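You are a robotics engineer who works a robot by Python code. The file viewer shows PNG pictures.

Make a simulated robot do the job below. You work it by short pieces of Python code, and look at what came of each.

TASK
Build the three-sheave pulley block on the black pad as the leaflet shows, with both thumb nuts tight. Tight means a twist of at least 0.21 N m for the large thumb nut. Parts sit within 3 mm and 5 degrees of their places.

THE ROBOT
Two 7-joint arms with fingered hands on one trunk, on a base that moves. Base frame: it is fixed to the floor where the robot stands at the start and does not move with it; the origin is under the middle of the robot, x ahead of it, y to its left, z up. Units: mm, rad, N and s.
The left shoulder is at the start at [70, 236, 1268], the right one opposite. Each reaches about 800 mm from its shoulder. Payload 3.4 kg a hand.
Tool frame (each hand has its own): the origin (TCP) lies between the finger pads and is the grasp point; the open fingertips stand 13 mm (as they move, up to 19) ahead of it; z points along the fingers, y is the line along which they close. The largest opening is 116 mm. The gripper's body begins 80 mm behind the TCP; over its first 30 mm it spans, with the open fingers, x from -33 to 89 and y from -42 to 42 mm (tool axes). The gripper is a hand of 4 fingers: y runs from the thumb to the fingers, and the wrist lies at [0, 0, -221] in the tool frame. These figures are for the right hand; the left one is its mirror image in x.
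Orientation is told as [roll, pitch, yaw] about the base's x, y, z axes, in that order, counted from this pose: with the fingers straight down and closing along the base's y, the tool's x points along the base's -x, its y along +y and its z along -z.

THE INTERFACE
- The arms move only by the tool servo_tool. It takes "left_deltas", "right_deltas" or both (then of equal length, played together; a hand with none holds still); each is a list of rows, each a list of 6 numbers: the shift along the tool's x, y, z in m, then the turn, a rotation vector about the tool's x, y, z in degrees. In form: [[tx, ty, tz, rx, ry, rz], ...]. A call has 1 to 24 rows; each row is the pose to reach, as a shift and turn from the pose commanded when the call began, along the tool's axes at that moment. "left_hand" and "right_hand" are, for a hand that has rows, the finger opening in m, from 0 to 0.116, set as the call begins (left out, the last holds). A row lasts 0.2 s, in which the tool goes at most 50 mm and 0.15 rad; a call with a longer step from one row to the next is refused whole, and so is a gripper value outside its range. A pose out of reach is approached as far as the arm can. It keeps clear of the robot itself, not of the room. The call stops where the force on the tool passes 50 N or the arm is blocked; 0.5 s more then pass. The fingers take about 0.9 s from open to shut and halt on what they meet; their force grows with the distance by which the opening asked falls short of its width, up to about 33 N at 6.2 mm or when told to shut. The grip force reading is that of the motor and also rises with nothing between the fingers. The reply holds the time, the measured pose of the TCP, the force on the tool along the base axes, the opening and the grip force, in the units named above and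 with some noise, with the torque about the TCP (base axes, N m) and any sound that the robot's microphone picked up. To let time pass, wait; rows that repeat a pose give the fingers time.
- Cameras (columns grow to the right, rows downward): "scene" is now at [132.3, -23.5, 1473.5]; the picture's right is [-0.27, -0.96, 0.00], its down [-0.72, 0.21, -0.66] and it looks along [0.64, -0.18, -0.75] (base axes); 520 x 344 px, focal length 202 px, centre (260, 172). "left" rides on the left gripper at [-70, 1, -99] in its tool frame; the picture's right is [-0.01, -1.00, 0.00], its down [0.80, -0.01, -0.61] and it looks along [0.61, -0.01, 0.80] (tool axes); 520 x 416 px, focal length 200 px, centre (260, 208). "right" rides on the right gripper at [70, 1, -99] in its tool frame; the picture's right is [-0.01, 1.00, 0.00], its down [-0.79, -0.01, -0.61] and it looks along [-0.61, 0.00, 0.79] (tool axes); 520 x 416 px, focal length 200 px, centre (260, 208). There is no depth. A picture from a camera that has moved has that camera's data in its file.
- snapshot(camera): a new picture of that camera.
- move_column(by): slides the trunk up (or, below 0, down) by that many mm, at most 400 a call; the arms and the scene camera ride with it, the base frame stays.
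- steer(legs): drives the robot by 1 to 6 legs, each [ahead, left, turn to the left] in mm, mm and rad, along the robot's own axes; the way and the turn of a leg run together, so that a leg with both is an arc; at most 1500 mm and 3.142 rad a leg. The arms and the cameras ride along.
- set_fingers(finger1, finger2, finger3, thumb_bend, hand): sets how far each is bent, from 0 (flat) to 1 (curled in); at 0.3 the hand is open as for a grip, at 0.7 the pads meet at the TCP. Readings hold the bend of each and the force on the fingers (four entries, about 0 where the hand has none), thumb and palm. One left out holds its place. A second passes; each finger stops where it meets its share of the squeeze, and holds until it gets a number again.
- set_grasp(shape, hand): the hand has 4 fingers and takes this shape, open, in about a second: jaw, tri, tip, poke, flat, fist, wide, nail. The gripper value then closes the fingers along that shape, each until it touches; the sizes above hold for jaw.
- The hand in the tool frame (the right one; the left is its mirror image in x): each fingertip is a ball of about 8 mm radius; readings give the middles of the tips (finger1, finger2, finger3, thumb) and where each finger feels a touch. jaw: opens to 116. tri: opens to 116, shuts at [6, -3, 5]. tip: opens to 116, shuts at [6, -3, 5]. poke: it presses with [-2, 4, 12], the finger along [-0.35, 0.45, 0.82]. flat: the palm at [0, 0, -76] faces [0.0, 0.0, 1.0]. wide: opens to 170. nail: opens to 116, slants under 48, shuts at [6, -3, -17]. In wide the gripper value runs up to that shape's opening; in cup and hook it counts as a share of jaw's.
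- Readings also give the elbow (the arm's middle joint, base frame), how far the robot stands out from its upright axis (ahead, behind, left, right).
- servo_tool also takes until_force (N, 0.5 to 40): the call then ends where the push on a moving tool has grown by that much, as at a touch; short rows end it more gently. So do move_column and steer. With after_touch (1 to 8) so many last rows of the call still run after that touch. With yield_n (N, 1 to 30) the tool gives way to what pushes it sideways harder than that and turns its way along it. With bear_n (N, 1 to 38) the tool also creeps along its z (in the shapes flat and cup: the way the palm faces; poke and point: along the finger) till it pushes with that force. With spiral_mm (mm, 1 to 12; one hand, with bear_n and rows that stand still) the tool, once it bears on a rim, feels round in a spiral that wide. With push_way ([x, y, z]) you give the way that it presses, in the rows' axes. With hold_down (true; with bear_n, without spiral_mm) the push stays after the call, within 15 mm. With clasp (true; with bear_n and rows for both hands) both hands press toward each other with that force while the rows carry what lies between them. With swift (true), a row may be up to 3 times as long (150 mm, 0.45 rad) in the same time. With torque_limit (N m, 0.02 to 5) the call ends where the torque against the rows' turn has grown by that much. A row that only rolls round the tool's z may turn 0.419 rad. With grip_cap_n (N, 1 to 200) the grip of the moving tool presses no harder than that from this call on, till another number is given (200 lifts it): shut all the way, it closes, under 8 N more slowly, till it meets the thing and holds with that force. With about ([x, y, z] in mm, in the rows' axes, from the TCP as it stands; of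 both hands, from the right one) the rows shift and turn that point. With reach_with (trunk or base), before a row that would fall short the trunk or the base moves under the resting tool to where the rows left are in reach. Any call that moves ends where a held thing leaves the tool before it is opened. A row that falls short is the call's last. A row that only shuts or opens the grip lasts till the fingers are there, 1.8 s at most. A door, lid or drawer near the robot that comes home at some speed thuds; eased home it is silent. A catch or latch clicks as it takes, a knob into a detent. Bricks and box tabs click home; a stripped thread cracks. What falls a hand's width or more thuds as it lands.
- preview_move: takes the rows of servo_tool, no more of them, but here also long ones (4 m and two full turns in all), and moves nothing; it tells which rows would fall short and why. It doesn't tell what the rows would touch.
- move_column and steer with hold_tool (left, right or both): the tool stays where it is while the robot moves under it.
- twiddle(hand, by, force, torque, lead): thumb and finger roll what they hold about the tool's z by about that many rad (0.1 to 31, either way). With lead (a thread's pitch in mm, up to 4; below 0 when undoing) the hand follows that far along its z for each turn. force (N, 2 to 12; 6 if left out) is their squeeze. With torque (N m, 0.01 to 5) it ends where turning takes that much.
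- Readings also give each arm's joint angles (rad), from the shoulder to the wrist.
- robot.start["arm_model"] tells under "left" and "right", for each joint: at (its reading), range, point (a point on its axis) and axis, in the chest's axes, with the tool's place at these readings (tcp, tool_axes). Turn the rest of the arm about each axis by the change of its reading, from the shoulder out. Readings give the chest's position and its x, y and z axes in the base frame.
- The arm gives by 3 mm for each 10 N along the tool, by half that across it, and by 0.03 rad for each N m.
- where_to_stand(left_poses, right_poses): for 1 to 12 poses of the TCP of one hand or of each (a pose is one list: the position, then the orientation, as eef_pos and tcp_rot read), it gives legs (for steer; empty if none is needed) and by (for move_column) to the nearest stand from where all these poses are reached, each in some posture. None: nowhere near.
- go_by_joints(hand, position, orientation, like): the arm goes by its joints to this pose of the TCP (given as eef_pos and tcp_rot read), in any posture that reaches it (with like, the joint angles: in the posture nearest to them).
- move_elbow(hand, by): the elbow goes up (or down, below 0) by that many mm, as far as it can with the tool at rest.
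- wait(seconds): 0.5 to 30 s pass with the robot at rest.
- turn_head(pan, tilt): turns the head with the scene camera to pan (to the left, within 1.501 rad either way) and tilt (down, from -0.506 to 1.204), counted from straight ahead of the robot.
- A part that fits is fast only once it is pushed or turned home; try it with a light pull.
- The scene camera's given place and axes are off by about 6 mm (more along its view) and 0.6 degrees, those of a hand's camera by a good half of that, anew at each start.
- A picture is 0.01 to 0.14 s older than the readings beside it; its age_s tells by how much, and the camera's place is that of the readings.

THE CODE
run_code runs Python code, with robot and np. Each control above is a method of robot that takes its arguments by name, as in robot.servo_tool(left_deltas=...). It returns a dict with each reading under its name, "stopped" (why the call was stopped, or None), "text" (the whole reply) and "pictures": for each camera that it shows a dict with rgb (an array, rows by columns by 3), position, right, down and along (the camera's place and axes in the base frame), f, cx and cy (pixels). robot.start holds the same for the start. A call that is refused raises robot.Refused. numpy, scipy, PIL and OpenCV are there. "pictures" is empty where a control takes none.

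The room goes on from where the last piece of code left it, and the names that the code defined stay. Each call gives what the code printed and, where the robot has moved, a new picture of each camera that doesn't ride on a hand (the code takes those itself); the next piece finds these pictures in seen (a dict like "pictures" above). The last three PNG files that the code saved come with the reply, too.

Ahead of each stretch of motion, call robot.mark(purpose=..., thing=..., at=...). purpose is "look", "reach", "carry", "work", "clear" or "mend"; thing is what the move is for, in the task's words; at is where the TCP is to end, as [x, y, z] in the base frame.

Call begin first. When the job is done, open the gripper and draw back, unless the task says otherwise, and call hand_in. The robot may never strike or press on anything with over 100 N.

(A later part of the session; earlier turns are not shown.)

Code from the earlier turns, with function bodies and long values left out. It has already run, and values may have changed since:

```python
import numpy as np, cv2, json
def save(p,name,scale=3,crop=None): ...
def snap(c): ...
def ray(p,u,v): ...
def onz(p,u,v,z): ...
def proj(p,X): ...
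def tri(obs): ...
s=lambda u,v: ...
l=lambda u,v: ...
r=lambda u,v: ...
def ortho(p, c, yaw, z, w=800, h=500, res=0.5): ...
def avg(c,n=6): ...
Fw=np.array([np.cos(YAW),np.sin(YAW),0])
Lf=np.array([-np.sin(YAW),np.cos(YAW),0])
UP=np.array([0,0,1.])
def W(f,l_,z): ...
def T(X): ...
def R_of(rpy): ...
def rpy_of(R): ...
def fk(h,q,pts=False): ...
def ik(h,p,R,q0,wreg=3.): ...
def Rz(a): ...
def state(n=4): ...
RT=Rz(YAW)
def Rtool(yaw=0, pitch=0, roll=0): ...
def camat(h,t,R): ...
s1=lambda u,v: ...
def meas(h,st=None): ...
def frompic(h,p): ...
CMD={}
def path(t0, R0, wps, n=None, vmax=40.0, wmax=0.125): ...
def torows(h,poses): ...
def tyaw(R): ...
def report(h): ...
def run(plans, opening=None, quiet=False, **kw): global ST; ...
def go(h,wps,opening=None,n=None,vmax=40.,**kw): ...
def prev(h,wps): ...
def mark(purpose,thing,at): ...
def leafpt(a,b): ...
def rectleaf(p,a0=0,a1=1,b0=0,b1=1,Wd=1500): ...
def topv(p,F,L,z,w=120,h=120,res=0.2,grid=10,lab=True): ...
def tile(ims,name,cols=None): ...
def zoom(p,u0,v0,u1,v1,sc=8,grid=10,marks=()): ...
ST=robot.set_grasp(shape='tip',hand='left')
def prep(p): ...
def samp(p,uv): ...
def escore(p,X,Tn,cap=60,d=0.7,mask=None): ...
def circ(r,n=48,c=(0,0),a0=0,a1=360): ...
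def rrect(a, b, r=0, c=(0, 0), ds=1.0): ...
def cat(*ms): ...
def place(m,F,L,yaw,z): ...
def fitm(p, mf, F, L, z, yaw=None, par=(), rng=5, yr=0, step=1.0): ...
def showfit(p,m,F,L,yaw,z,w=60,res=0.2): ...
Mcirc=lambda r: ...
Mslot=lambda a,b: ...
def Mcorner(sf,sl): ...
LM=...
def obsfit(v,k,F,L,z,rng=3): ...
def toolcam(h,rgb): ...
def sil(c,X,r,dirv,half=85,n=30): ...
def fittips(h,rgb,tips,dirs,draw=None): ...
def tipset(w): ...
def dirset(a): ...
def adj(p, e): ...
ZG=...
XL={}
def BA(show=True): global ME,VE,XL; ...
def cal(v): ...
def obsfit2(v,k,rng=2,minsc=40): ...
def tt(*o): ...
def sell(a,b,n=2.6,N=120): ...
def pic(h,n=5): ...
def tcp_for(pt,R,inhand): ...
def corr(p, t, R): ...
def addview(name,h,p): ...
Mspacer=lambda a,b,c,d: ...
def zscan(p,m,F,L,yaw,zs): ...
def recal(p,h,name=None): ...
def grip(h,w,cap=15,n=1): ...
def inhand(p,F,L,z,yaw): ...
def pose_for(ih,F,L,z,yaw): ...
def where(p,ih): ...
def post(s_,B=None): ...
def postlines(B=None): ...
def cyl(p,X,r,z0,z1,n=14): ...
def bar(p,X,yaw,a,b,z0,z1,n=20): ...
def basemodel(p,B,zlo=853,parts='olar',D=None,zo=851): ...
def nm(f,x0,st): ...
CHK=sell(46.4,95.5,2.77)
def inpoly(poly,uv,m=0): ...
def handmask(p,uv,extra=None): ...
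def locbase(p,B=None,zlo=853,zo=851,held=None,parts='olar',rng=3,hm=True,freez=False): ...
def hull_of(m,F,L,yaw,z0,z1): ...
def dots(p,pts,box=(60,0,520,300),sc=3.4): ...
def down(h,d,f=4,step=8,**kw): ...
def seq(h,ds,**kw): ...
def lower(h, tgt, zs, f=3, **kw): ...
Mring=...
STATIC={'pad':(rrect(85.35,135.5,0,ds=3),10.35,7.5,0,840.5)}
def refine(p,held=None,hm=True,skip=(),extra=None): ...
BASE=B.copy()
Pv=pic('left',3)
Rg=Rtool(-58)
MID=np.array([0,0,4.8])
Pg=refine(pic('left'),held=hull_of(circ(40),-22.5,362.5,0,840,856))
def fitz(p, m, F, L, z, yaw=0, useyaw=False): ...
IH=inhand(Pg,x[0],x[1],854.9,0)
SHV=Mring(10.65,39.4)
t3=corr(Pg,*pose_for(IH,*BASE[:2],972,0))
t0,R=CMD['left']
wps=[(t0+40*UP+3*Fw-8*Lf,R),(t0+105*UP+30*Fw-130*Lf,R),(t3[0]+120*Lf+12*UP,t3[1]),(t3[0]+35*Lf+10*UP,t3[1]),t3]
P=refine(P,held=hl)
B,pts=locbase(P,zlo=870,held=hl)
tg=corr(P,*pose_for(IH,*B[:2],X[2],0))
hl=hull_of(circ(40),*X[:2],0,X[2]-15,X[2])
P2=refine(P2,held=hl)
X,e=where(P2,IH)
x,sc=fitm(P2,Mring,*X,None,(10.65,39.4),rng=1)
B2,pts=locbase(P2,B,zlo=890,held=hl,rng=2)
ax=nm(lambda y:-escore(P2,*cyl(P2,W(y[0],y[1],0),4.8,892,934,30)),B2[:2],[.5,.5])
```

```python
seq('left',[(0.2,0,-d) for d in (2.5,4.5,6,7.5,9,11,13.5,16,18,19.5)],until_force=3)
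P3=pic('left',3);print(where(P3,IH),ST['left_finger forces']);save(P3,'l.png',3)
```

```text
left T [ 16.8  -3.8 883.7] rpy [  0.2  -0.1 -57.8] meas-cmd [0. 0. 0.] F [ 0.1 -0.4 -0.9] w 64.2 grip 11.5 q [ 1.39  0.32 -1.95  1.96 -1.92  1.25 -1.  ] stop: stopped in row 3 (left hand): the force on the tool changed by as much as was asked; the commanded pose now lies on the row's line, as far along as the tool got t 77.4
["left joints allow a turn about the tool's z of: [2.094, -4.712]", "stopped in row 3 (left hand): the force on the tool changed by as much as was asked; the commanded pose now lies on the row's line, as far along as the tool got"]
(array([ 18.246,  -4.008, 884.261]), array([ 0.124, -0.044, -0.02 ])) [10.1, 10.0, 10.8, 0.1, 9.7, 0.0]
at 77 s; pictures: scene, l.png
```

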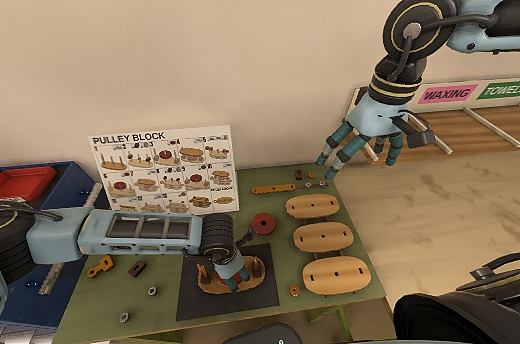

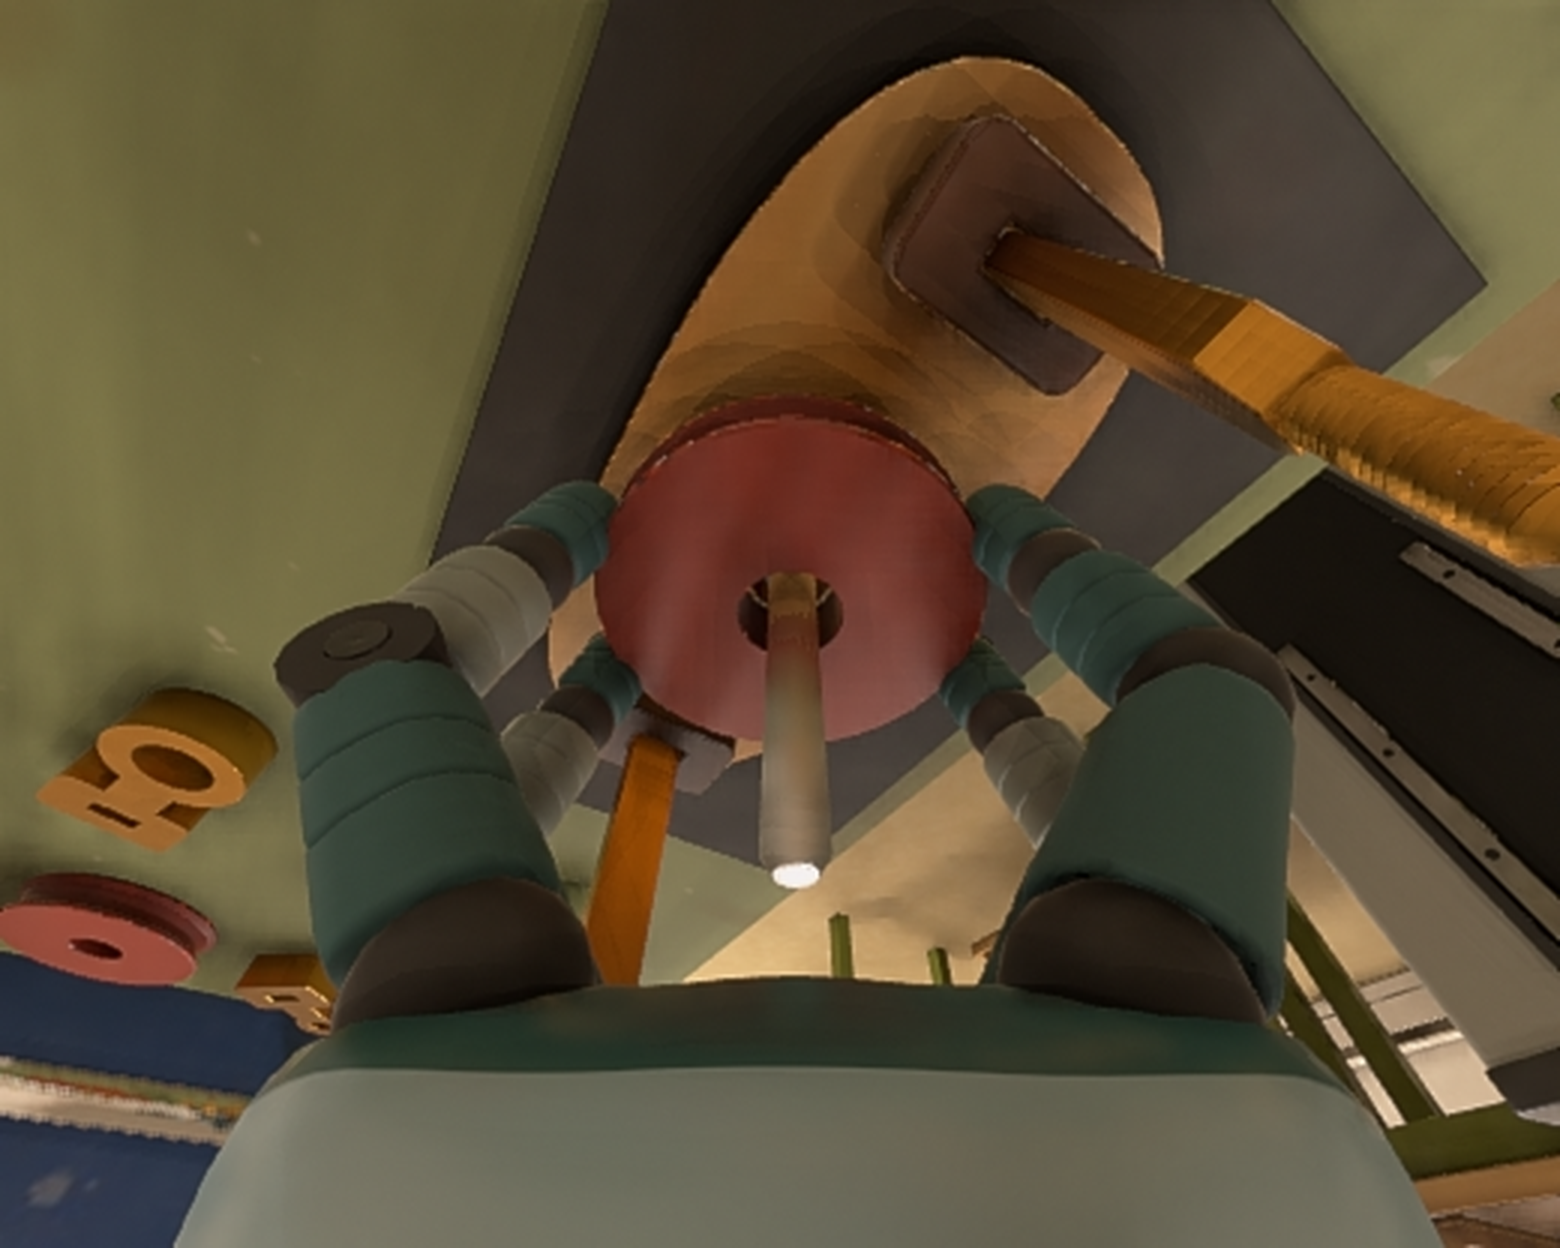

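```python
print(ST['left_ft_torque'],ST.get('left_touch'))
Pvr=refine(Pv);Bv,_=locbase(Pvr,zlo=870)
print('bush z',nm(lambda y:-escore(Pvr,*place(circ(9.7,30,a0=-120,a1=120),y[0],y[1],0,y[2])),[*Bv[:2],866],[.5,.5,1]))
for s_ in(1,-1): print('spacer z',fitz(Pvr,rrect(20.3,12.8,5),*post(s_,Bv),867,Bv[2],True))
P3=pic('left',8);X,e=where(P3,IH);hl=hull_of(circ(40),*X[:2],0,X[2]-15,X[2]);P3=refine(P3,held=hl);X,e=where(P3,IH);print(X)
B3,pts=locbase(P3,B,zlo=890,held=hl,rng=2)
def bright(p,g=0.6): q=dict(p);q['rgb']=(255*(p['rgb']/255.)**g).astype(np.uint8);return q
tile([zoom(bright(P2),240,180,290,225,15,5),zoom(bright(P3),240,180,290,225,15,5,[place(circ(10.6),*X[:2],0,X[2]-15.2)[0][::2][i] for i in range(24)])],'l.png')
```

```text
[0.0, 0.02, 0.01] [[-15.6, 35.8, 4.0], [15.9, 34.7, 5.3], [15.5, -36.6, 5.9], [-16.4, -35.1, 4.5]]
refine [-1.24 -1.96  0.03] 64 296 tool [ -1.3  -4.7 981.2] tool-cmd [ 2.1 -0.2 -0.3]
base [17.61 -4.84 -0.84] 51 n 244
bush z (array([ 18.336,  -4.714, 866.222]), np.float64(49.62517547607422))
spacer z (array([ 17.681,  67.005, 867.179,  -1.377]), np.float64(34.0054817199707))
spacer z (array([ 16.158, -76.218, 867.195,  -0.439]), np.float64(33.88762664794922))
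refine [-0.5  -0.4  -0.26] 55 157 tool [ 18.1  -4.3 884.3] tool-cmd [ 1.3 -0.5  0.6]
[ 17.746  -4.405 884.   ]
base [17.6  -4.48 -0.82] 55 n 94
at 77 s; pictures: l.png
```

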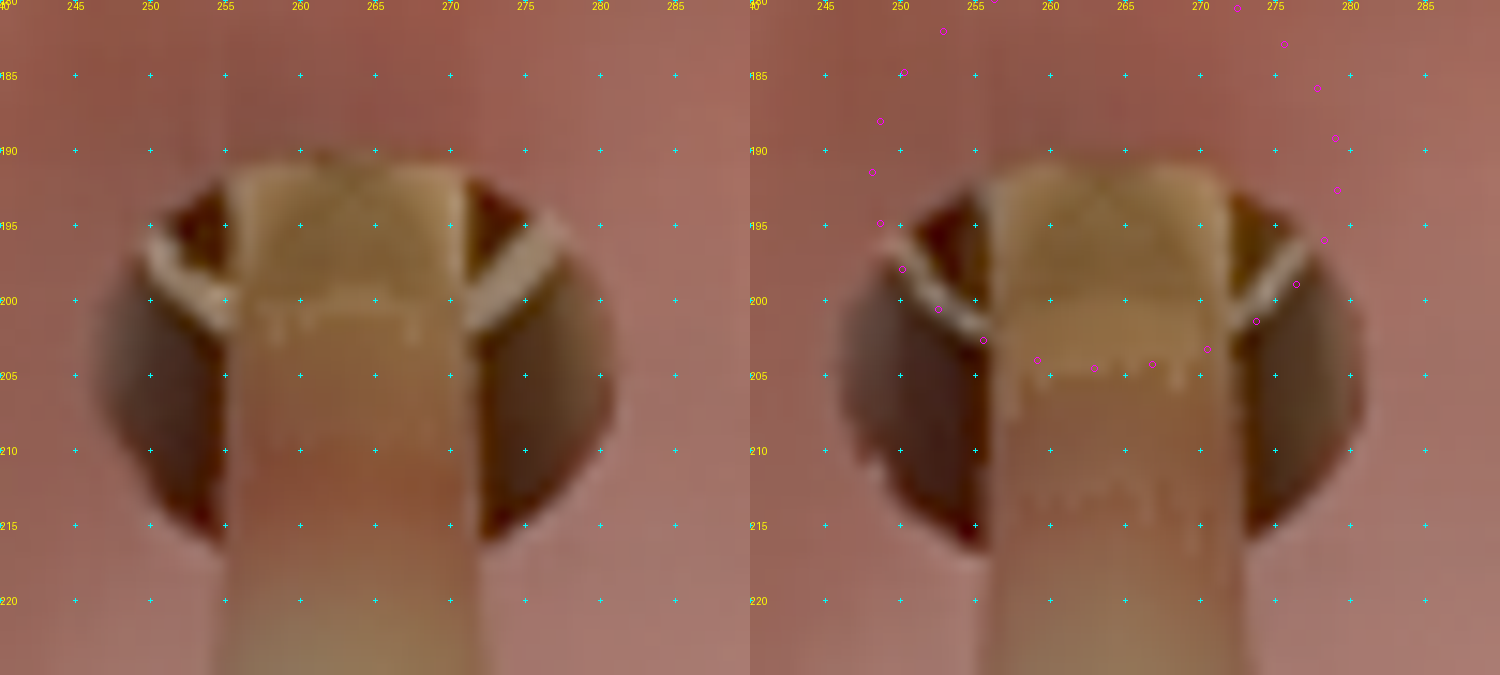

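```python
seq('left',[(-.6,.6,0),(-.6,.6,-1),(-.6,.6,-2),(-.6,.6,-3),(-.6,.6,-4),(-.6,.6,-5.5),(-.6,.6,-7.5),(-.5,.5,-10),(-.4,.4,-13),(-.4,.4,-15.5),(-.4,.4,-17)],until_force=3)
print(ST['left_ft_torque'],ST['left_finger forces'])
P4=pic('left',5);print(where(P4,IH));tile([zoom(bright(P4),240,180,290,225,12,5),zoom(P4,0,0,520,416,2,0)],'l.png')
```

```text
left T [ 16.9  -5.4 866.6] rpy [  0.1  -0.1 -57.9] meas-cmd [ 0.5 -2.  -0.1] F [0.1 0.  0.2] w 64.9 grip 12.3 q [ 1.35  0.31 -1.97  1.92 -1.95  1.22 -1.  ] stop: None t 80.3
["left joints allow a turn about the tool's z of: [2.094, -4.712]"]
[-0.01, 0.04, 0.01] [10.3, 10.1, 11.3, 0.0, 9.5, 0.1]
(array([ 18.708,  -4.105, 867.467]), array([-0.015,  0.029, -0.104]))
at 80 s; pictures: scene
```

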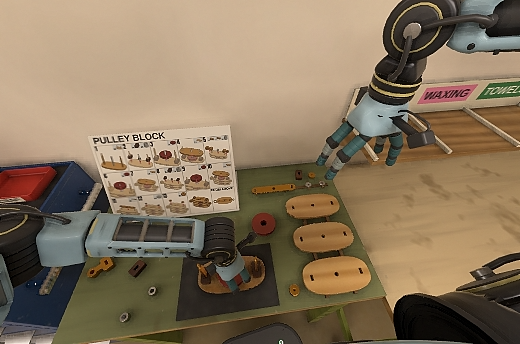

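View /workdir/runs/start0/l.png

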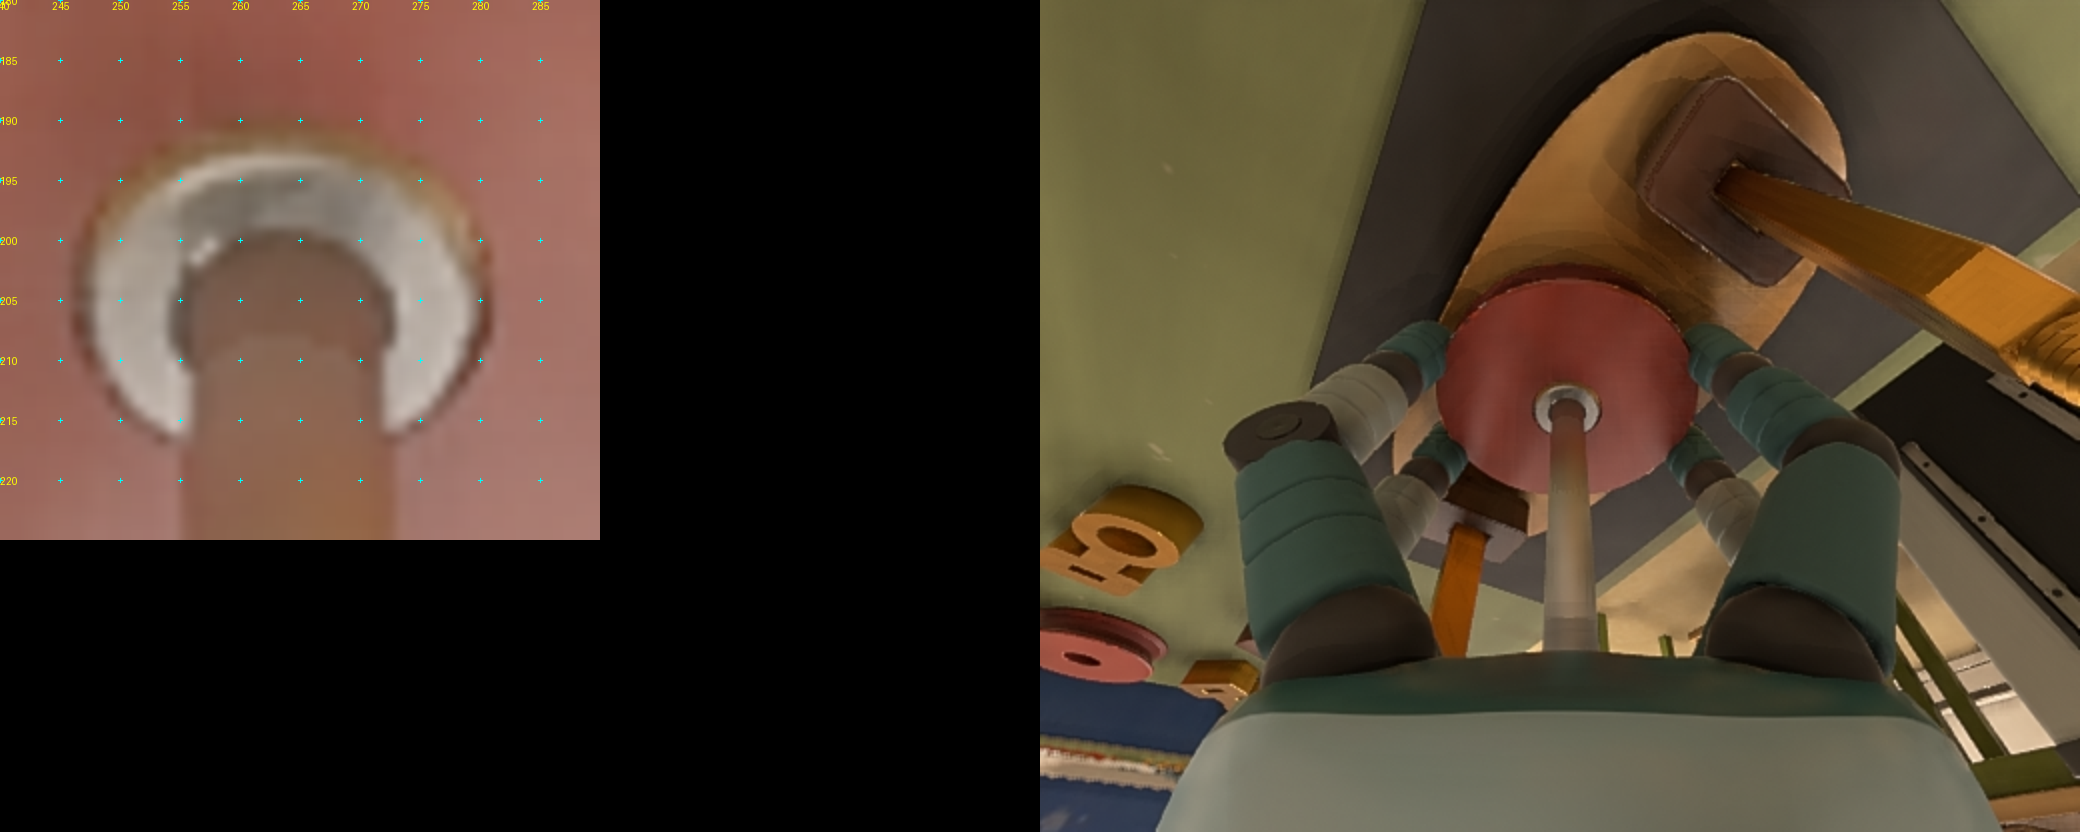

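```python
t,R=CMD['left'];mark('clear','sheave',t+115*UP)
run({'left':[(t,R)]},{'left':78},quiet=True)
def column(by,**kw):
    global ST
    z0={h:meas(h)[0] for h in CMD};ST=robot.move_column(by=by,**kw)
    for h in CMD:
        CMD[h]=(CMD[h][0]+by*UP,CMD[h][1]);print(h,(T(meas(h)[0])-T(z0[h])).round(1))
    print(ST['stopped'],ST['chest position'])
column(70)
t,R=CMD['left']
dE=np.array([145-162.7,176.9-219.2]);dE/=np.linalg.norm(dE);aE=np.degrees(np.arctan2(dE[1],dE[0]));print(aE)
Rg=Rtool(aE+180);cE=np.array([162.7,219.2])+23*dE
mark('reach','large eye',tcp_for(W(*cE,850),Rg,MID))
wps=[(t+45*UP,R),(W(70,90,988),Rtool(-15)),(W(135,180,935),Rtool(50)),(tcp_for(W(*cE,885),Rg,MID),Rg)]
r_=prev('left',wps)
if 'every row' in r_['text']: go('left',wps)
PE=refine(pic('left'),skip=('E1','ring'));save(PE,'l.png',3)
ch=np.array(ST['chest position']);CA=np.array(ST['chest axes']).T
def ikw(h,t,R,q0): return ik(h,CA.T@(t-ch),CA.T@R,np.array(q0,float))
print(ikw('right',W(-29,-303,895),Rtool(90),[1.3,1.3,-2.0,2.2,-2.0,1.0,0.6]),ST['right_joint angles'])
```

```text
left [-0.1  0.4 69.6]
right [ 1.  -1.4 67.7]
None [291.0, -31.1, 1341.0]
-112.70637084030591
every row is in reach
left fingertips at the last pose, as now bent (base frame): [[782.0, 92.0, 885.0], [755.0, 65.0, 885.0], [822.0, 0.0, 885.0], [849.0, 27.0, 885.0]]
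left T [155.6 195.4 889. ] rpy [ 0.   0.3 67.2] meas-cmd [ 1.8 -2.6 -0.8] F [-0.4 -0.1 -0.9] w 79.2 grip 0.0 q [ 1.2   0.65 -1.77  1.44 -1.83  1.12  0.33] stop: None t 87.4
["left joints allow a turn about the tool's z of: [3.316, -2.793]"]
refine [-0.09 -0.4   1.97] 30 72 tool [157.  196.  890.6] tool-cmd [ 3.2 -1.9  0.8]
(array([ 1.107,  1.403, -2.085,  2.346, -2.413,  1.004,  1.368]), np.float64(0.08193666144285777)) [0.065, 2.37, 0.197, 2.183, -0.763, 1.319, 2.133]
at 87 s; pictures: scene, l.png
```

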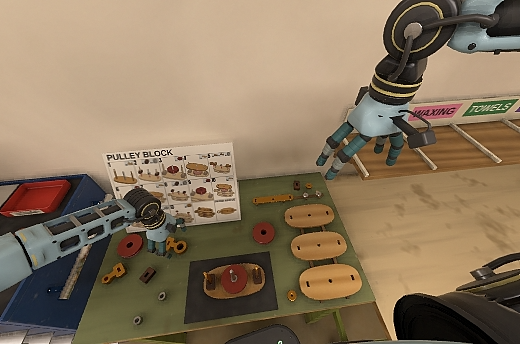

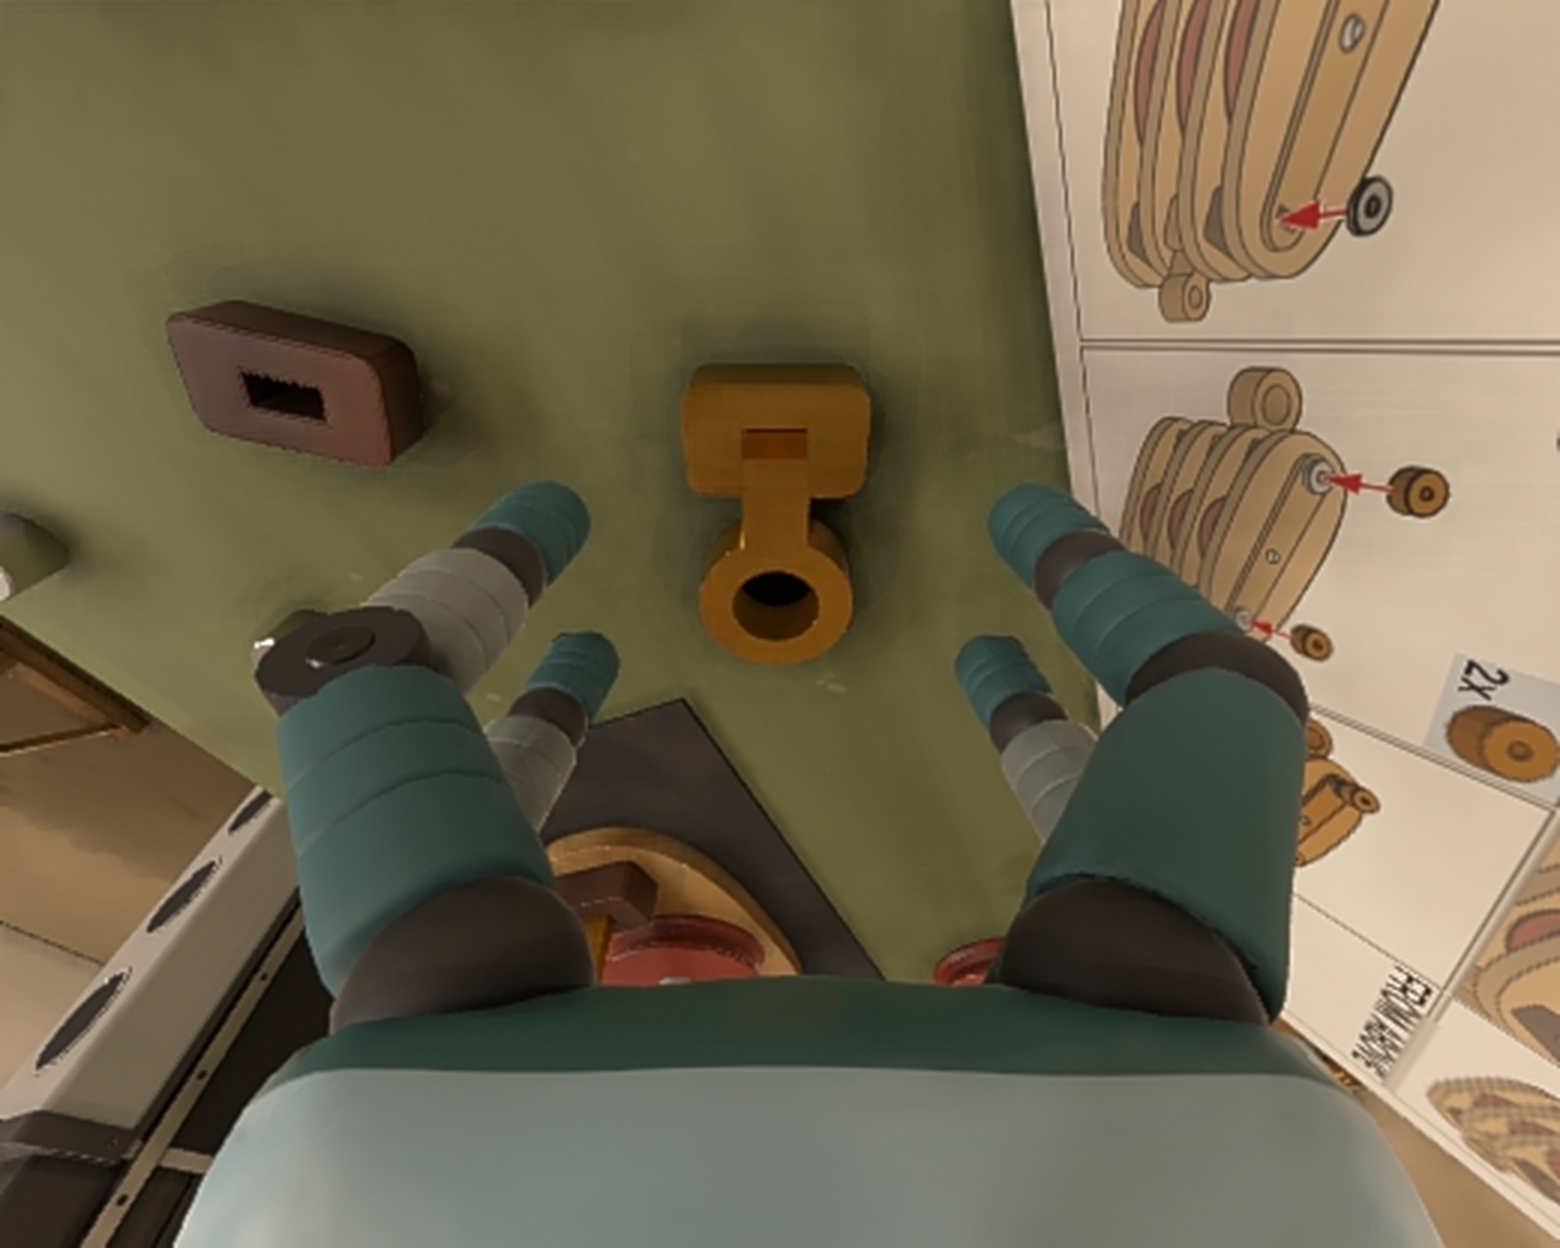

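```python
prev('right',[(W(0,-303,960),Rtool(90)),(W(-29,-303,860),Rtool(90))])
prev('right',[(W(0,-303,960),Rtool(90)),(W(-29,-303,860),Rtool(90)),(W(17,-10,990),Rtool(90)),(W(17,-10,880),Rtool(90))])
q0=np.array(ST['right_joint angles'])
for tp in [(0,-305,950),(20,-305,980)]:
  q1,e=ikw('right',W(*tp),Rtool(90),[1.3,1.3,-1.9,2.2,-2.0,1.0,0.9]);print(q1,e)
  for s_ in np.linspace(0,1,9):
    p,R,Pp=fk('right',q0+(q1-q0)*s_,True);print(T(ch+CA@p).round(),(RT.T@CA@R[:,2]).round(2),'elbow',T(ch+CA@Pp[3]).round())
```

```text
right hand would fall short: row 9, 10, 11 (row 9: joint 4 at its end (1 is at the shoulder); short by 10.0 mm and 0.035 rad; another posture of the arm reaches the last pose; with reach_with the robot looks for a place from which the rows are in reach)
right fingertips at the last pose, as now bent (base frame): [[380.0, -345.0, 855.0], [394.0, -310.0, 855.0], [517.0, -358.0, 855.0], [503.0, -393.0, 855.0]]
right hand would fall short: row 8, 9 (row 8: joint 4 at its end (1 is at the shoulder); short by 9.0 mm and 0.035 rad; another posture of the arm reaches the last pose; with reach_with the robot looks for a place from which the rows are in reach)
right fingertips at the last pose, as now bent (base frame): [[530.0, -89.0, 875.0], [543.0, -53.0, 875.0], [666.0, -101.0, 875.0], [653.0, -137.0, 875.0]]
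[ 1.228  1.508 -1.973  2.429 -2.193  1.129  1.214] 0.03723208998273006
[  92. -288. 1266.] [ 0.  0. -1.] elbow [-149. -467. 1543.]
[  98. -348. 1235.] [ 0.03 -0.01 -1.  ] elbow [-168. -495. 1516.]
[  92. -390. 1193.] [ 0.03 -0.01 -1.  ] elbow [-181. -519. 1485.]
[  80. -410. 1143.] [ 0.02 -0.   -1.  ] elbow [-187. -537. 1450.]
[  66. -408. 1092.] [-0.    0.01 -1.  ] elbow [-185. -549. 1414.]
[  51. -391. 1045.] [-0.02  0.01 -1.  ] elbow [-176. -556. 1381.]
[  35. -363. 1005.] [-0.03  0.01 -1.  ] elbow [-160. -557. 1353.]
[  18. -332.  973.] [-0.02  0.01 -1.  ] elbow [-139. -554. 1331.]
[  -0. -305.  950.] [-0.  0. -1.] elbow [-115. -547. 1316.]
[ 1.303  1.53  -1.903  2.439 -2.058  1.206  1.147] 0.026584983125672014
[  92. -288. 1266.] [ 0.  0. -1.] elbow [-149. -467. 1543.]
[  96. -345. 1240.] [ 0.03 -0.   -1.  ] elbow [-170. -495. 1517.]
[  90. -384. 1202.] [ 0.03  0.   -1.  ] elbow [-185. -518. 1486.]
[  79. -402. 1158.] [ 0.02  0.02 -1.  ] elbow [-191. -536. 1451.]
[  67. -401. 1111.] [-0.    0.03 -1.  ] elbow [-189. -549. 1416.]
[  56. -384. 1068.] [-0.02  0.04 -1.  ] elbow [-180. -556. 1384.]
[  45. -358. 1032.] [-0.03  0.04 -1.  ] elbow [-164. -557. 1356.]
[  33. -330. 1002.] [-0.02  0.03 -1.  ] elbow [-142. -555. 1335.]
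[  20. -305.  980.] [-0.  0. -1.] elbow [-118. -549. 1322.]
at 87 s; pictures: scene
```

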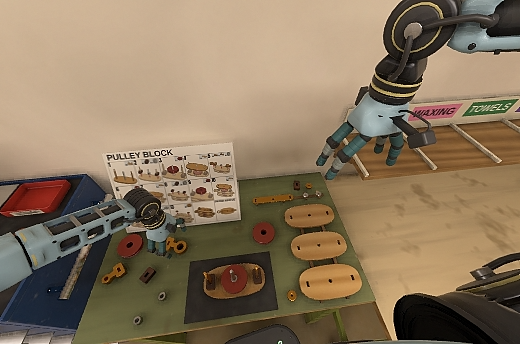

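```python
tp=W(0,-305,950);Rg=Rtool(90);q1,e=ikw('right',tp,Rg,[1.3,1.3,-1.9,2.2,-2.0,1.0,0.9])
mark('reach','cheek',W(-29,-303,860))
ST=robot.go_by_joints(hand='right',position=[float(x) for x in tp],orientation=[float(x) for x in rpy_of(Rg)],like=[float(x) for x in q1])
CMD['right']=(tp,Rg);report('right');print(ST['chest position'])
PR=pic('right',6);addview('R2','right',PR);print(T(PR['t']),tyaw(PR['R']))
dots(PR,np.concatenate([place(v[0],*v[1:])[0] for k,v in STATIC.items() if k in('c1','c2','c3','pad','shC')]+[place(CHK,*XL[k][:2],0,860.4)[0] for k in('c1','c2','c3')]),(0,0,520,416),3).save('r.png')
```

```text
right T [  -0.1 -305.   948.7] rpy [ 0.2  0.  90.1] meas-cmd [-0.1  0.  -1.3] F [0.2 0.7 0.1] w 116.0 grip 0.0 q [ 0.92  1.51 -1.67  2.43 -2.2   1.14  1.21] stop: None t 91.1
[292.9, -30.1, 1343.0]
[   1.666 -304.448  950.931] [ 0.005 -0.025 90.169]
at 91 s; pictures: scene, r.png
```

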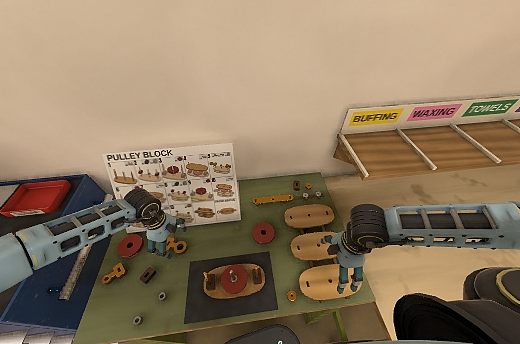

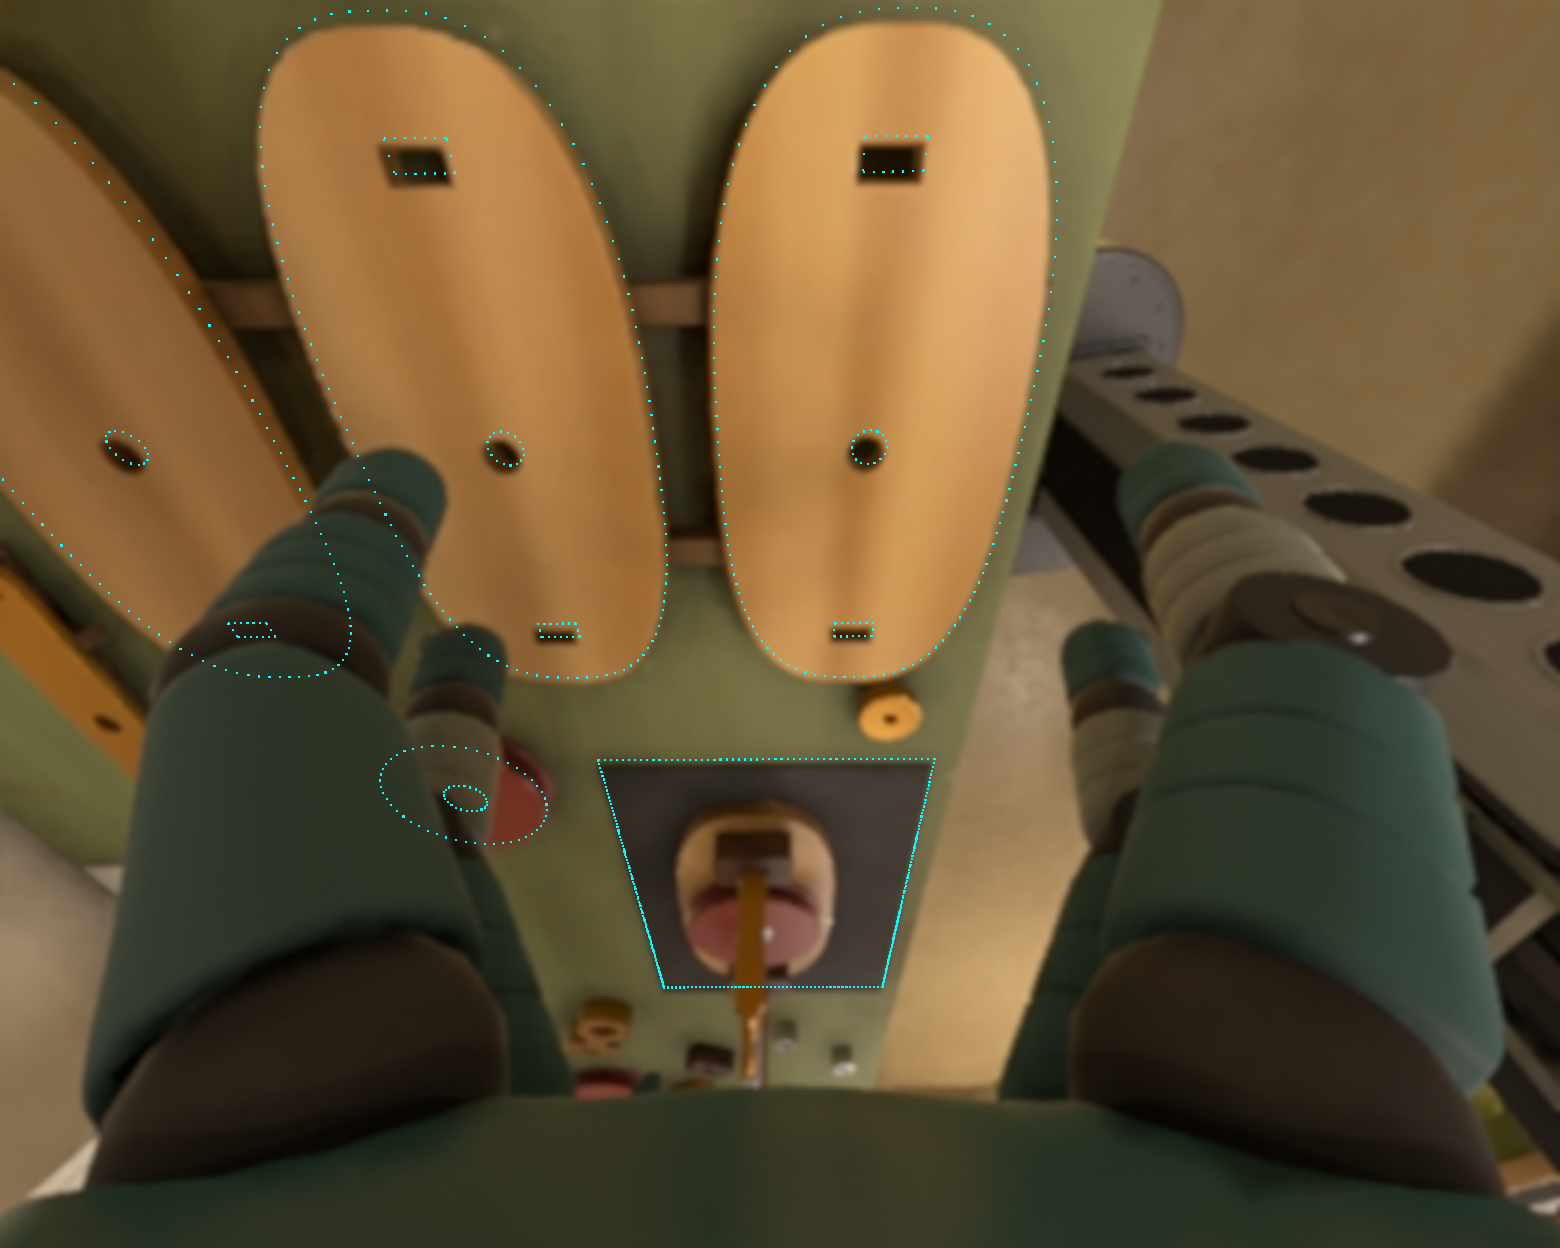

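```python
for c in('c1','c2','c3'):
    for s_,dl in(('l',71.2),('r',-71.2)):
        LM[c+s_]=(Mslot,0,(7.4,3.4));ZG[c+s_]='ch';XL[c+s_]=XL[c]+[0,dl,0]
for v,ks in dict(R2=['c1','c2','c3','c1l','c1r','c2l','c2r','nut1','pBR','pFR','pBL','pFL','strap'],L1=['c2l','c2r','c3l','c3r','c1r'],R1=['c2l','c2r','c3l','c3r','c1l'],L5=['c1l'],L2=['c3l'],S2=['c1l','c1r','c2l','c2r']).items():
    for k in ks: obsfit2(v,k,rng=2,minsc=35)
BA()
```

```text
R2 c1 [0.9 2.3] [0.  5.4] 67
R2 c2 [2.  2.7] [-0.   5.4] 61
R2 c3 [3.3 2.8] [0.  5.4] 54
R2 c1l [0.8 2.8] [-0.4  7.1  2.9] 67
R2 c1r [0.8 1.8] [-0.3  7.4  3.6] 71
R2 c2l [2.  3.4] [-0.3  7.   2.5] 60
R2 c2r [1.9 1.9] [-0.3  7.5  3.7] 60
R2 nut1 [0.4 4. ] [0.  2.7] 67
R2 pBR [1.3 3.5] [-0.4] 42
R2 pFR [0.5 3. ] [-0.3] 48
R2 pBL [1.2 9.6] [1.4] 41
R2 pFL [ 1.7 10.5] [-5.4] 43
R2 strap [3.9 4.1] [-0.   4.5] 53
L1 c2l [0.3 0.3] [2.3 7.2 3.1] 71
L1 c2r [0.  0.4] [2.2 7.  3.3] 75
L1 c3l [-0.2  0.1] [1.  7.3 3.5] 78
L1 c3r [0.2 0. ] [0.6 7.4 3.4] 77
L1 c1r [-0.2  0.4] [3.1 7.1 3.1] 85
R1 c2l [0.1 0.3] [-0.7  6.3  2.8] 58
R1 c2r [-0.1  0.2] [4.3 6.3 2.8] 61
R1 c3l [0.1 0.5] [-2.4  6.   3.1] 55
R1 c3r [0.5 0.5] [0.5 6.  2.6] 58
R1 c1l [ 0.  -0.1] [1.7 7.  2.9] 69
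L5 c1l [-0.   0.1] [0.9 7.7 3.5] 84
L2 c3l [ 0.2 -0.1] [-1.1  7.6  3.5] 75
S2 c1l [-0.4 -0.1] [0.6 6.7 3.3] 87
S2 c1r [-0.2 -0.3] [2.1 6.8 3.4] 88
S2 c2l [ 0.6 -0.1] [-4.5  7.   3. ] 74
S2 c2r [-0.2 -0.1] [1.8 7.1 3.1] 80
{'left': [-0.58, -2.89, -3.15, -0.02, -0.5, 0.01], 'right': [-1.11, -0.09, 11.93, -0.04, 0.01, -0.03], 'scene': [2.03, -2.75, -0.24, 0.04, -0.5, -0.02]}
{'L0': [-0.4, 0.2, 0.8, -0.0, -0.1, -0.0], 'L1': [0.2, -0.7, -0.6, 0.0, 0.1, 0.1], 'L2': [0.2, 0.9, -0.4, -0.0, 0.0, -0.0], 'L3': [-0.5, 0.9, -0.8, 0.0, 0.0, -0.0], 'L4': [0.4, -0.1, -0.1, 0.1, -0.1, 0.0], 'L5': [-0.7, 0.1, -0.2, -0.0, -0.0, 0.0], 'R0': [0.1, 0.4, 1.1, -0.0, 0.0, -0.0], 'R1': [-0.4, 1.2, 0.6, -0.1, -0.0, -0.0], 'R2': [0.8, -1.1, 0.1, 0.1, 0.0, 0.1], 'S0': [0.3, -0.1, -0.1, -0.0, -0.0, 0.0], 'S2': [-0.2, 0.0, 0.1, 0.0, 0.0, -0.0]}
{'E1': [162.6, 219.0, 857.0], 'E2': [94.4, 362.5, 857.0], 'S1': [178.1, 104.5, 857.0], 'S2': [161.6, 35.9, 857.0], 'S3': [67.9, 269.6, 857.0], 'S4': [358.5, -289.7, 857.0], 'b1': [0.7, 212.0, 855.7], 'b2': [-50.4, 269.5, 855.7], 'b3': [-52.2, 177.8, 855.7], 'c1': [-25.0, -297.5, 861.1], 'c1l': [-25.1, -226.5, 861.1], 'c1r': [-25.2, -368.6, 861.1], 'c2': [87.0, -297.7, 861.1], 'c2l': [87.1, -226.5, 861.1], 'c2r': [86.9, -368.9, 861.1], 'c3': [203.4, -298.7, 861.1], 'c3l': [203.2, -227.4, 861.1], 'c3r': [203.7, -369.6, 861.1], 'nut1': [-46.7, -172.5, 853.0], 'pBL': [95.6, 142.8, 841.0], 'pBR': [95.5, -128.1, 841.0], 'pFL': [-74.4, 143.3, 841.0], 'pFR': [-74.8, -127.9, 841.0], 'ring': [144.9, 176.8, 857.0], 'ring2': [71.9, 393.0, 857.0], 'shA': [-22.5, 362.3, 855.4], 'shB': [174.5, 352.8, 855.4], 'shC': [160.6, -116.0, 855.4], 'strap': [298.8, -174.9, 855.1]}
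big [('left', '[19.  65.8  4.8]', [0.6, 0.8]), ('left', '[-19.  -65.8   4.8]', [-0.7, -2.1]), ('left', '[19.  32.6  4.8]', [2.0, 0.3]), ('left', '[ 19.  -32.6   4.8]', [-1.2, 0.3]), ('right', '[-19.   65.8   4.8]', [0.6, 1.0]), ('right', '[19.  65.8  4.8]', [-0.4, -1.6])]
at 91 s; pictures: none, as the robot has not moved
```

```python
for k in('c1','c2','c3'): STATIC[k]=(cat(circ(5.4,16),rrect(7.4,3.4,0,(0,71.1),2),rrect(7.4,3.4,0,(0,-71.1),2)),*XL[k][:2],0,860.6)
STATIC['nut1']=(circ(2.9,12),*XL['nut1'][:2],0,852.4)
def fingermask(p):
    # silhouettes of the four fingers from the tip readings, as thick lines in the picture
    h='left' if np.linalg.norm(p['R'].T@(p['position']-p['t'])-[-72,0,-100])<30 else 'right'
    m=np.zeros((416,520),np.uint8)
    for tp in p['tips']:
        s_=np.sign(tp[1]);y=abs(tp[1]);kn=np.interp(y,[8,25,41,66],[44,51,57,66]);kz=np.interp(y,[8,25,41,66],[-30,-33,-37,-40])
        ch_=[(tp,9.),(np.array([tp[0],s_*kn,kz]),13.),(np.array([tp[0],s_*30,-82]),15.)]
        for (a,ra),(b,rb) in zip(ch_[:-1],ch_[1:]):
            for u in np.linspace(0,1,14):
                X=p['t']+p['R']@(a+(b-a)*u);d=(X-p['position'])@p['along'];uv=proj(p,X);dist=np.linalg.norm(X-p['position'])
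                cv2.circle(m,(int(uv[0]),int(uv[1])),int((ra+(rb-ra)*u)*200/d*(dist/d)**.5+3),1,-1)
    m[(322 if h=='left' else 355):]=1
    return m
def handmask(p,uv,extra=None):
    ok=(uv[:,0]>2)&(uv[:,0]<518)&(uv[:,1]>2)&(uv[:,1]<414)
    m=fingermask(p);ij=np.clip(uv.astype(int),0,[519,415]);ok&=m[ij[:,1],ij[:,0]]==0
    if extra is not None: ok&=~inpoly(cv2.convexHull(proj(p,extra).astype(np.float32)),uv,2.5)
    return ok
PRr=refine(recal(PR,'right'))
for k in('c1','c2'): print(fitm(PRr,sell,*XL[k][:2],860.6,0,(46.4,95.5,2.77),rng=0))
print('rails',[T(onz(PRr,670/3,v/3,850.6)).round(1) for v in(283,326,538,562)])
Rg=Rtool(90)
tg=corr(PRr,tcp_for(W(-28,-301.5,875),Rg,MID),Rg)
go('right',[tg],opening=101)
P=refine(pic('right',6));addview('R3','right',P);print(tyaw(P['R']),P['tips'].tolist())
o=P['rgb'].copy();o[fingermask(P)>0,2]=120
tile([zoom(P,0,0,520,416,1.8,0),zoom(dict(rgb=o),0,0,520,416,1.8,0)],'r.png')
```

```text
refine [-0.94 -1.12 -1.16] 49 308 tool [   0.7 -305.6  949.8] tool-cmd [ 0.7 -0.6 -0.2]
(array([ -24.817, -297.458,    0.059,   46.038,   94.997,    2.751]), np.float64(58.64565658569336))
(array([  86.757, -297.56 ,    0.402,   46.759,   95.164,    2.67 ]), np.float64(44.77574920654297))
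rails [array([  31.4, -342.9,  850.6]), array([  32.7, -332.1,  850.6]), array([  40.8, -263.2,  850.6]), array([  41.9, -253.3,  850.6])]
right T [ -28.9 -301.5  881. ] rpy [ 0.2  0.1 90.1] meas-cmd [-0.2 -0.6  1. ] F [ 0.   1.3 -0.8] w 100.1 grip 0.0 q [ 0.76  1.38 -1.77  2.3  -2.45  1.02  1.35] stop: None t 92.4
["right joints allow a turn about the tool's z of: [1.571, -4.538]"]
refine [-0.6  -1.5  -0.25] 52 178 tool [ -27.9 -301.4  879.4] tool-cmd [ 0.9 -0.4 -0.6]
[ 0.148 -0.058 90.058] [[19.0, 58.5, 5.0], [-19.0, 57.1, 5.1], [-18.5, -58.1, 4.9], [19.3, -58.1, 4.9]]
at 92 s; pictures: scene, r.png
```

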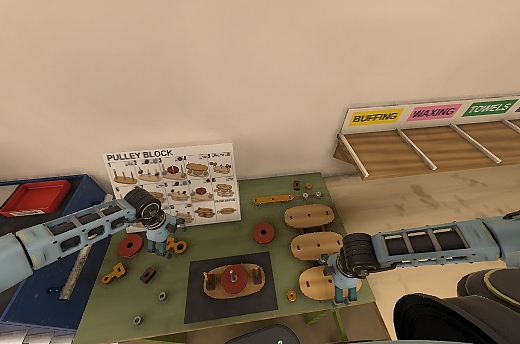

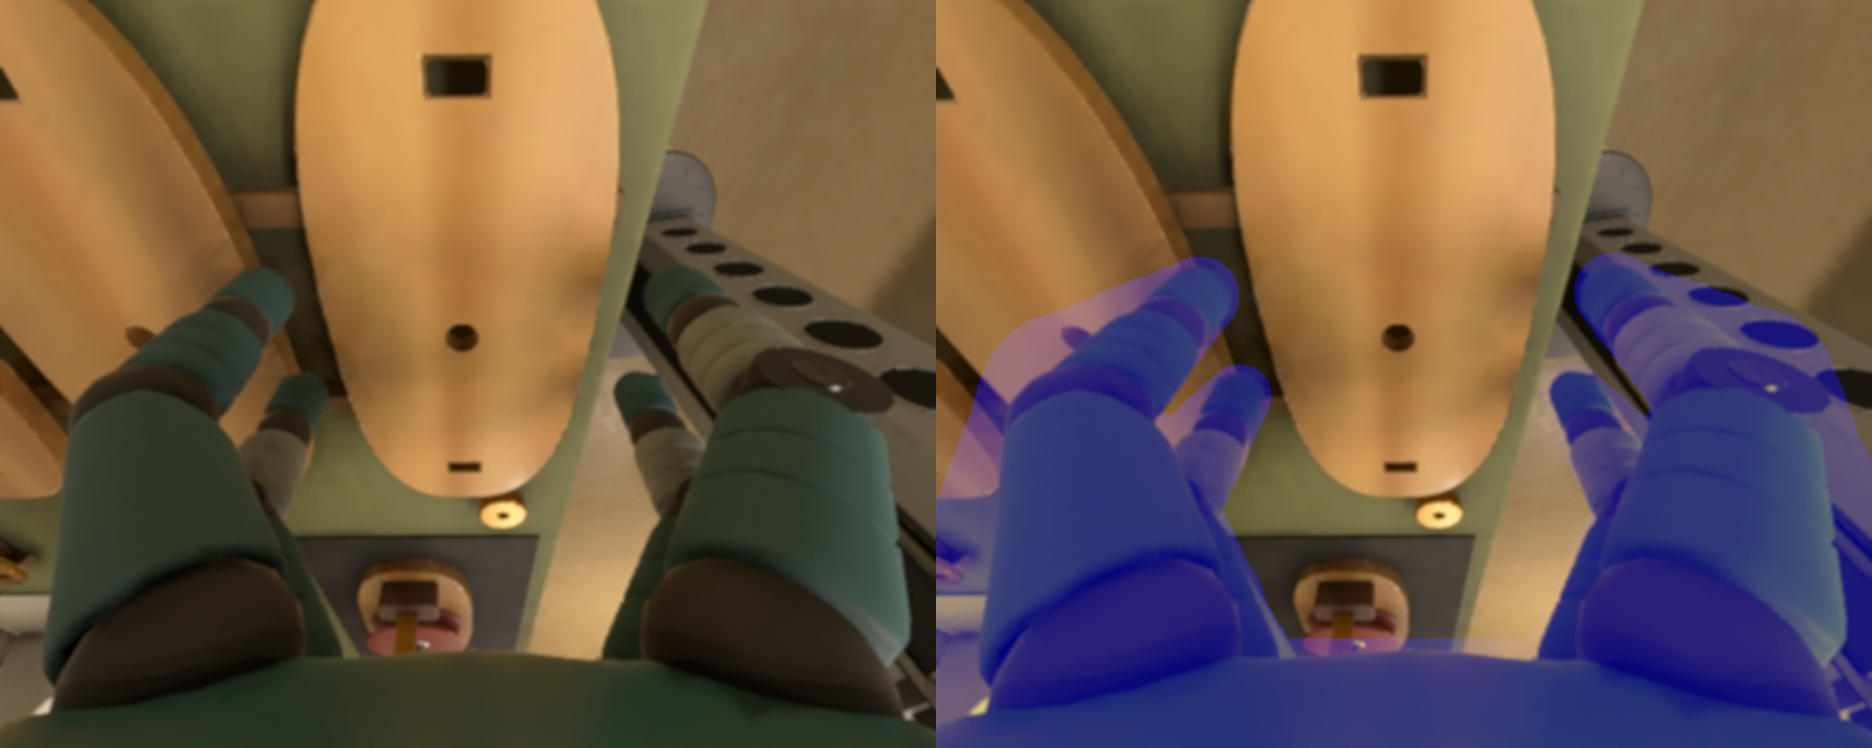

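```python
MCH=cat(circ(5.4,30),rrect(7.5,3.5,0,(0,71.1),.6),rrect(7.5,3.5,0,(0,-71.1),.6))
x,sc=nm(lambda y:-escore(P,*place(MCH,y[0],y[1],y[2],860.6)),[-25,-297.5,0],[.5,.5,.5]);print(x,sc)
seq('right',[(-.3,0,-d) for d in (4,8,11,14,16.5,18.3)],until_force=3)
if not ST['stopped']: grip('right',78,12)
Pg=pic('right',6);print(ST.get('right_touch'));save(Pg,'r.png',3)
```

```text
[ -25.105 -297.433    0.089] 62.81101989746094
right T [ -29.4 -300.   860.7] rpy [ 0.2  0.  90.1] meas-cmd [-0.3  0.9 -1. ] F [-0.3 -0.6  0. ] w 99.9 grip 0.0 q [ 0.74  1.33 -1.78  2.24 -2.48  0.99  1.36] stop: None t 94.0
["right joints allow a turn about the tool's z of: [1.745, -4.538]"]
right T [ -29.4 -299.9  860.5] rpy [ 0.2  0.  90.1] meas-cmd [-0.4  1.  -1.2] F [-0.  -0.2  0.3] w 91.1 grip 12.3 q [ 0.74  1.33 -1.78  2.24 -2.48  0.99  1.36] stop: None t 94.7
["right joints allow a turn about the tool's z of: [1.745, -4.538]"]
[[19.0, 51.3, 5.8], [-19.5, 51.7, 6.7], [-18.7, -50.8, 6.8], [18.5, -50.5, 5.3]] [9.5, 9.1, 9.6, 0.0, 9.0, 0.1]
[[19.1, 45.3, 3.9], [-18.1, 45.4, 4.9], [-19.2, -46.3, 3.9], [19.9, -46.1, 3.8]]
at 95 s; pictures: scene, r.png
```

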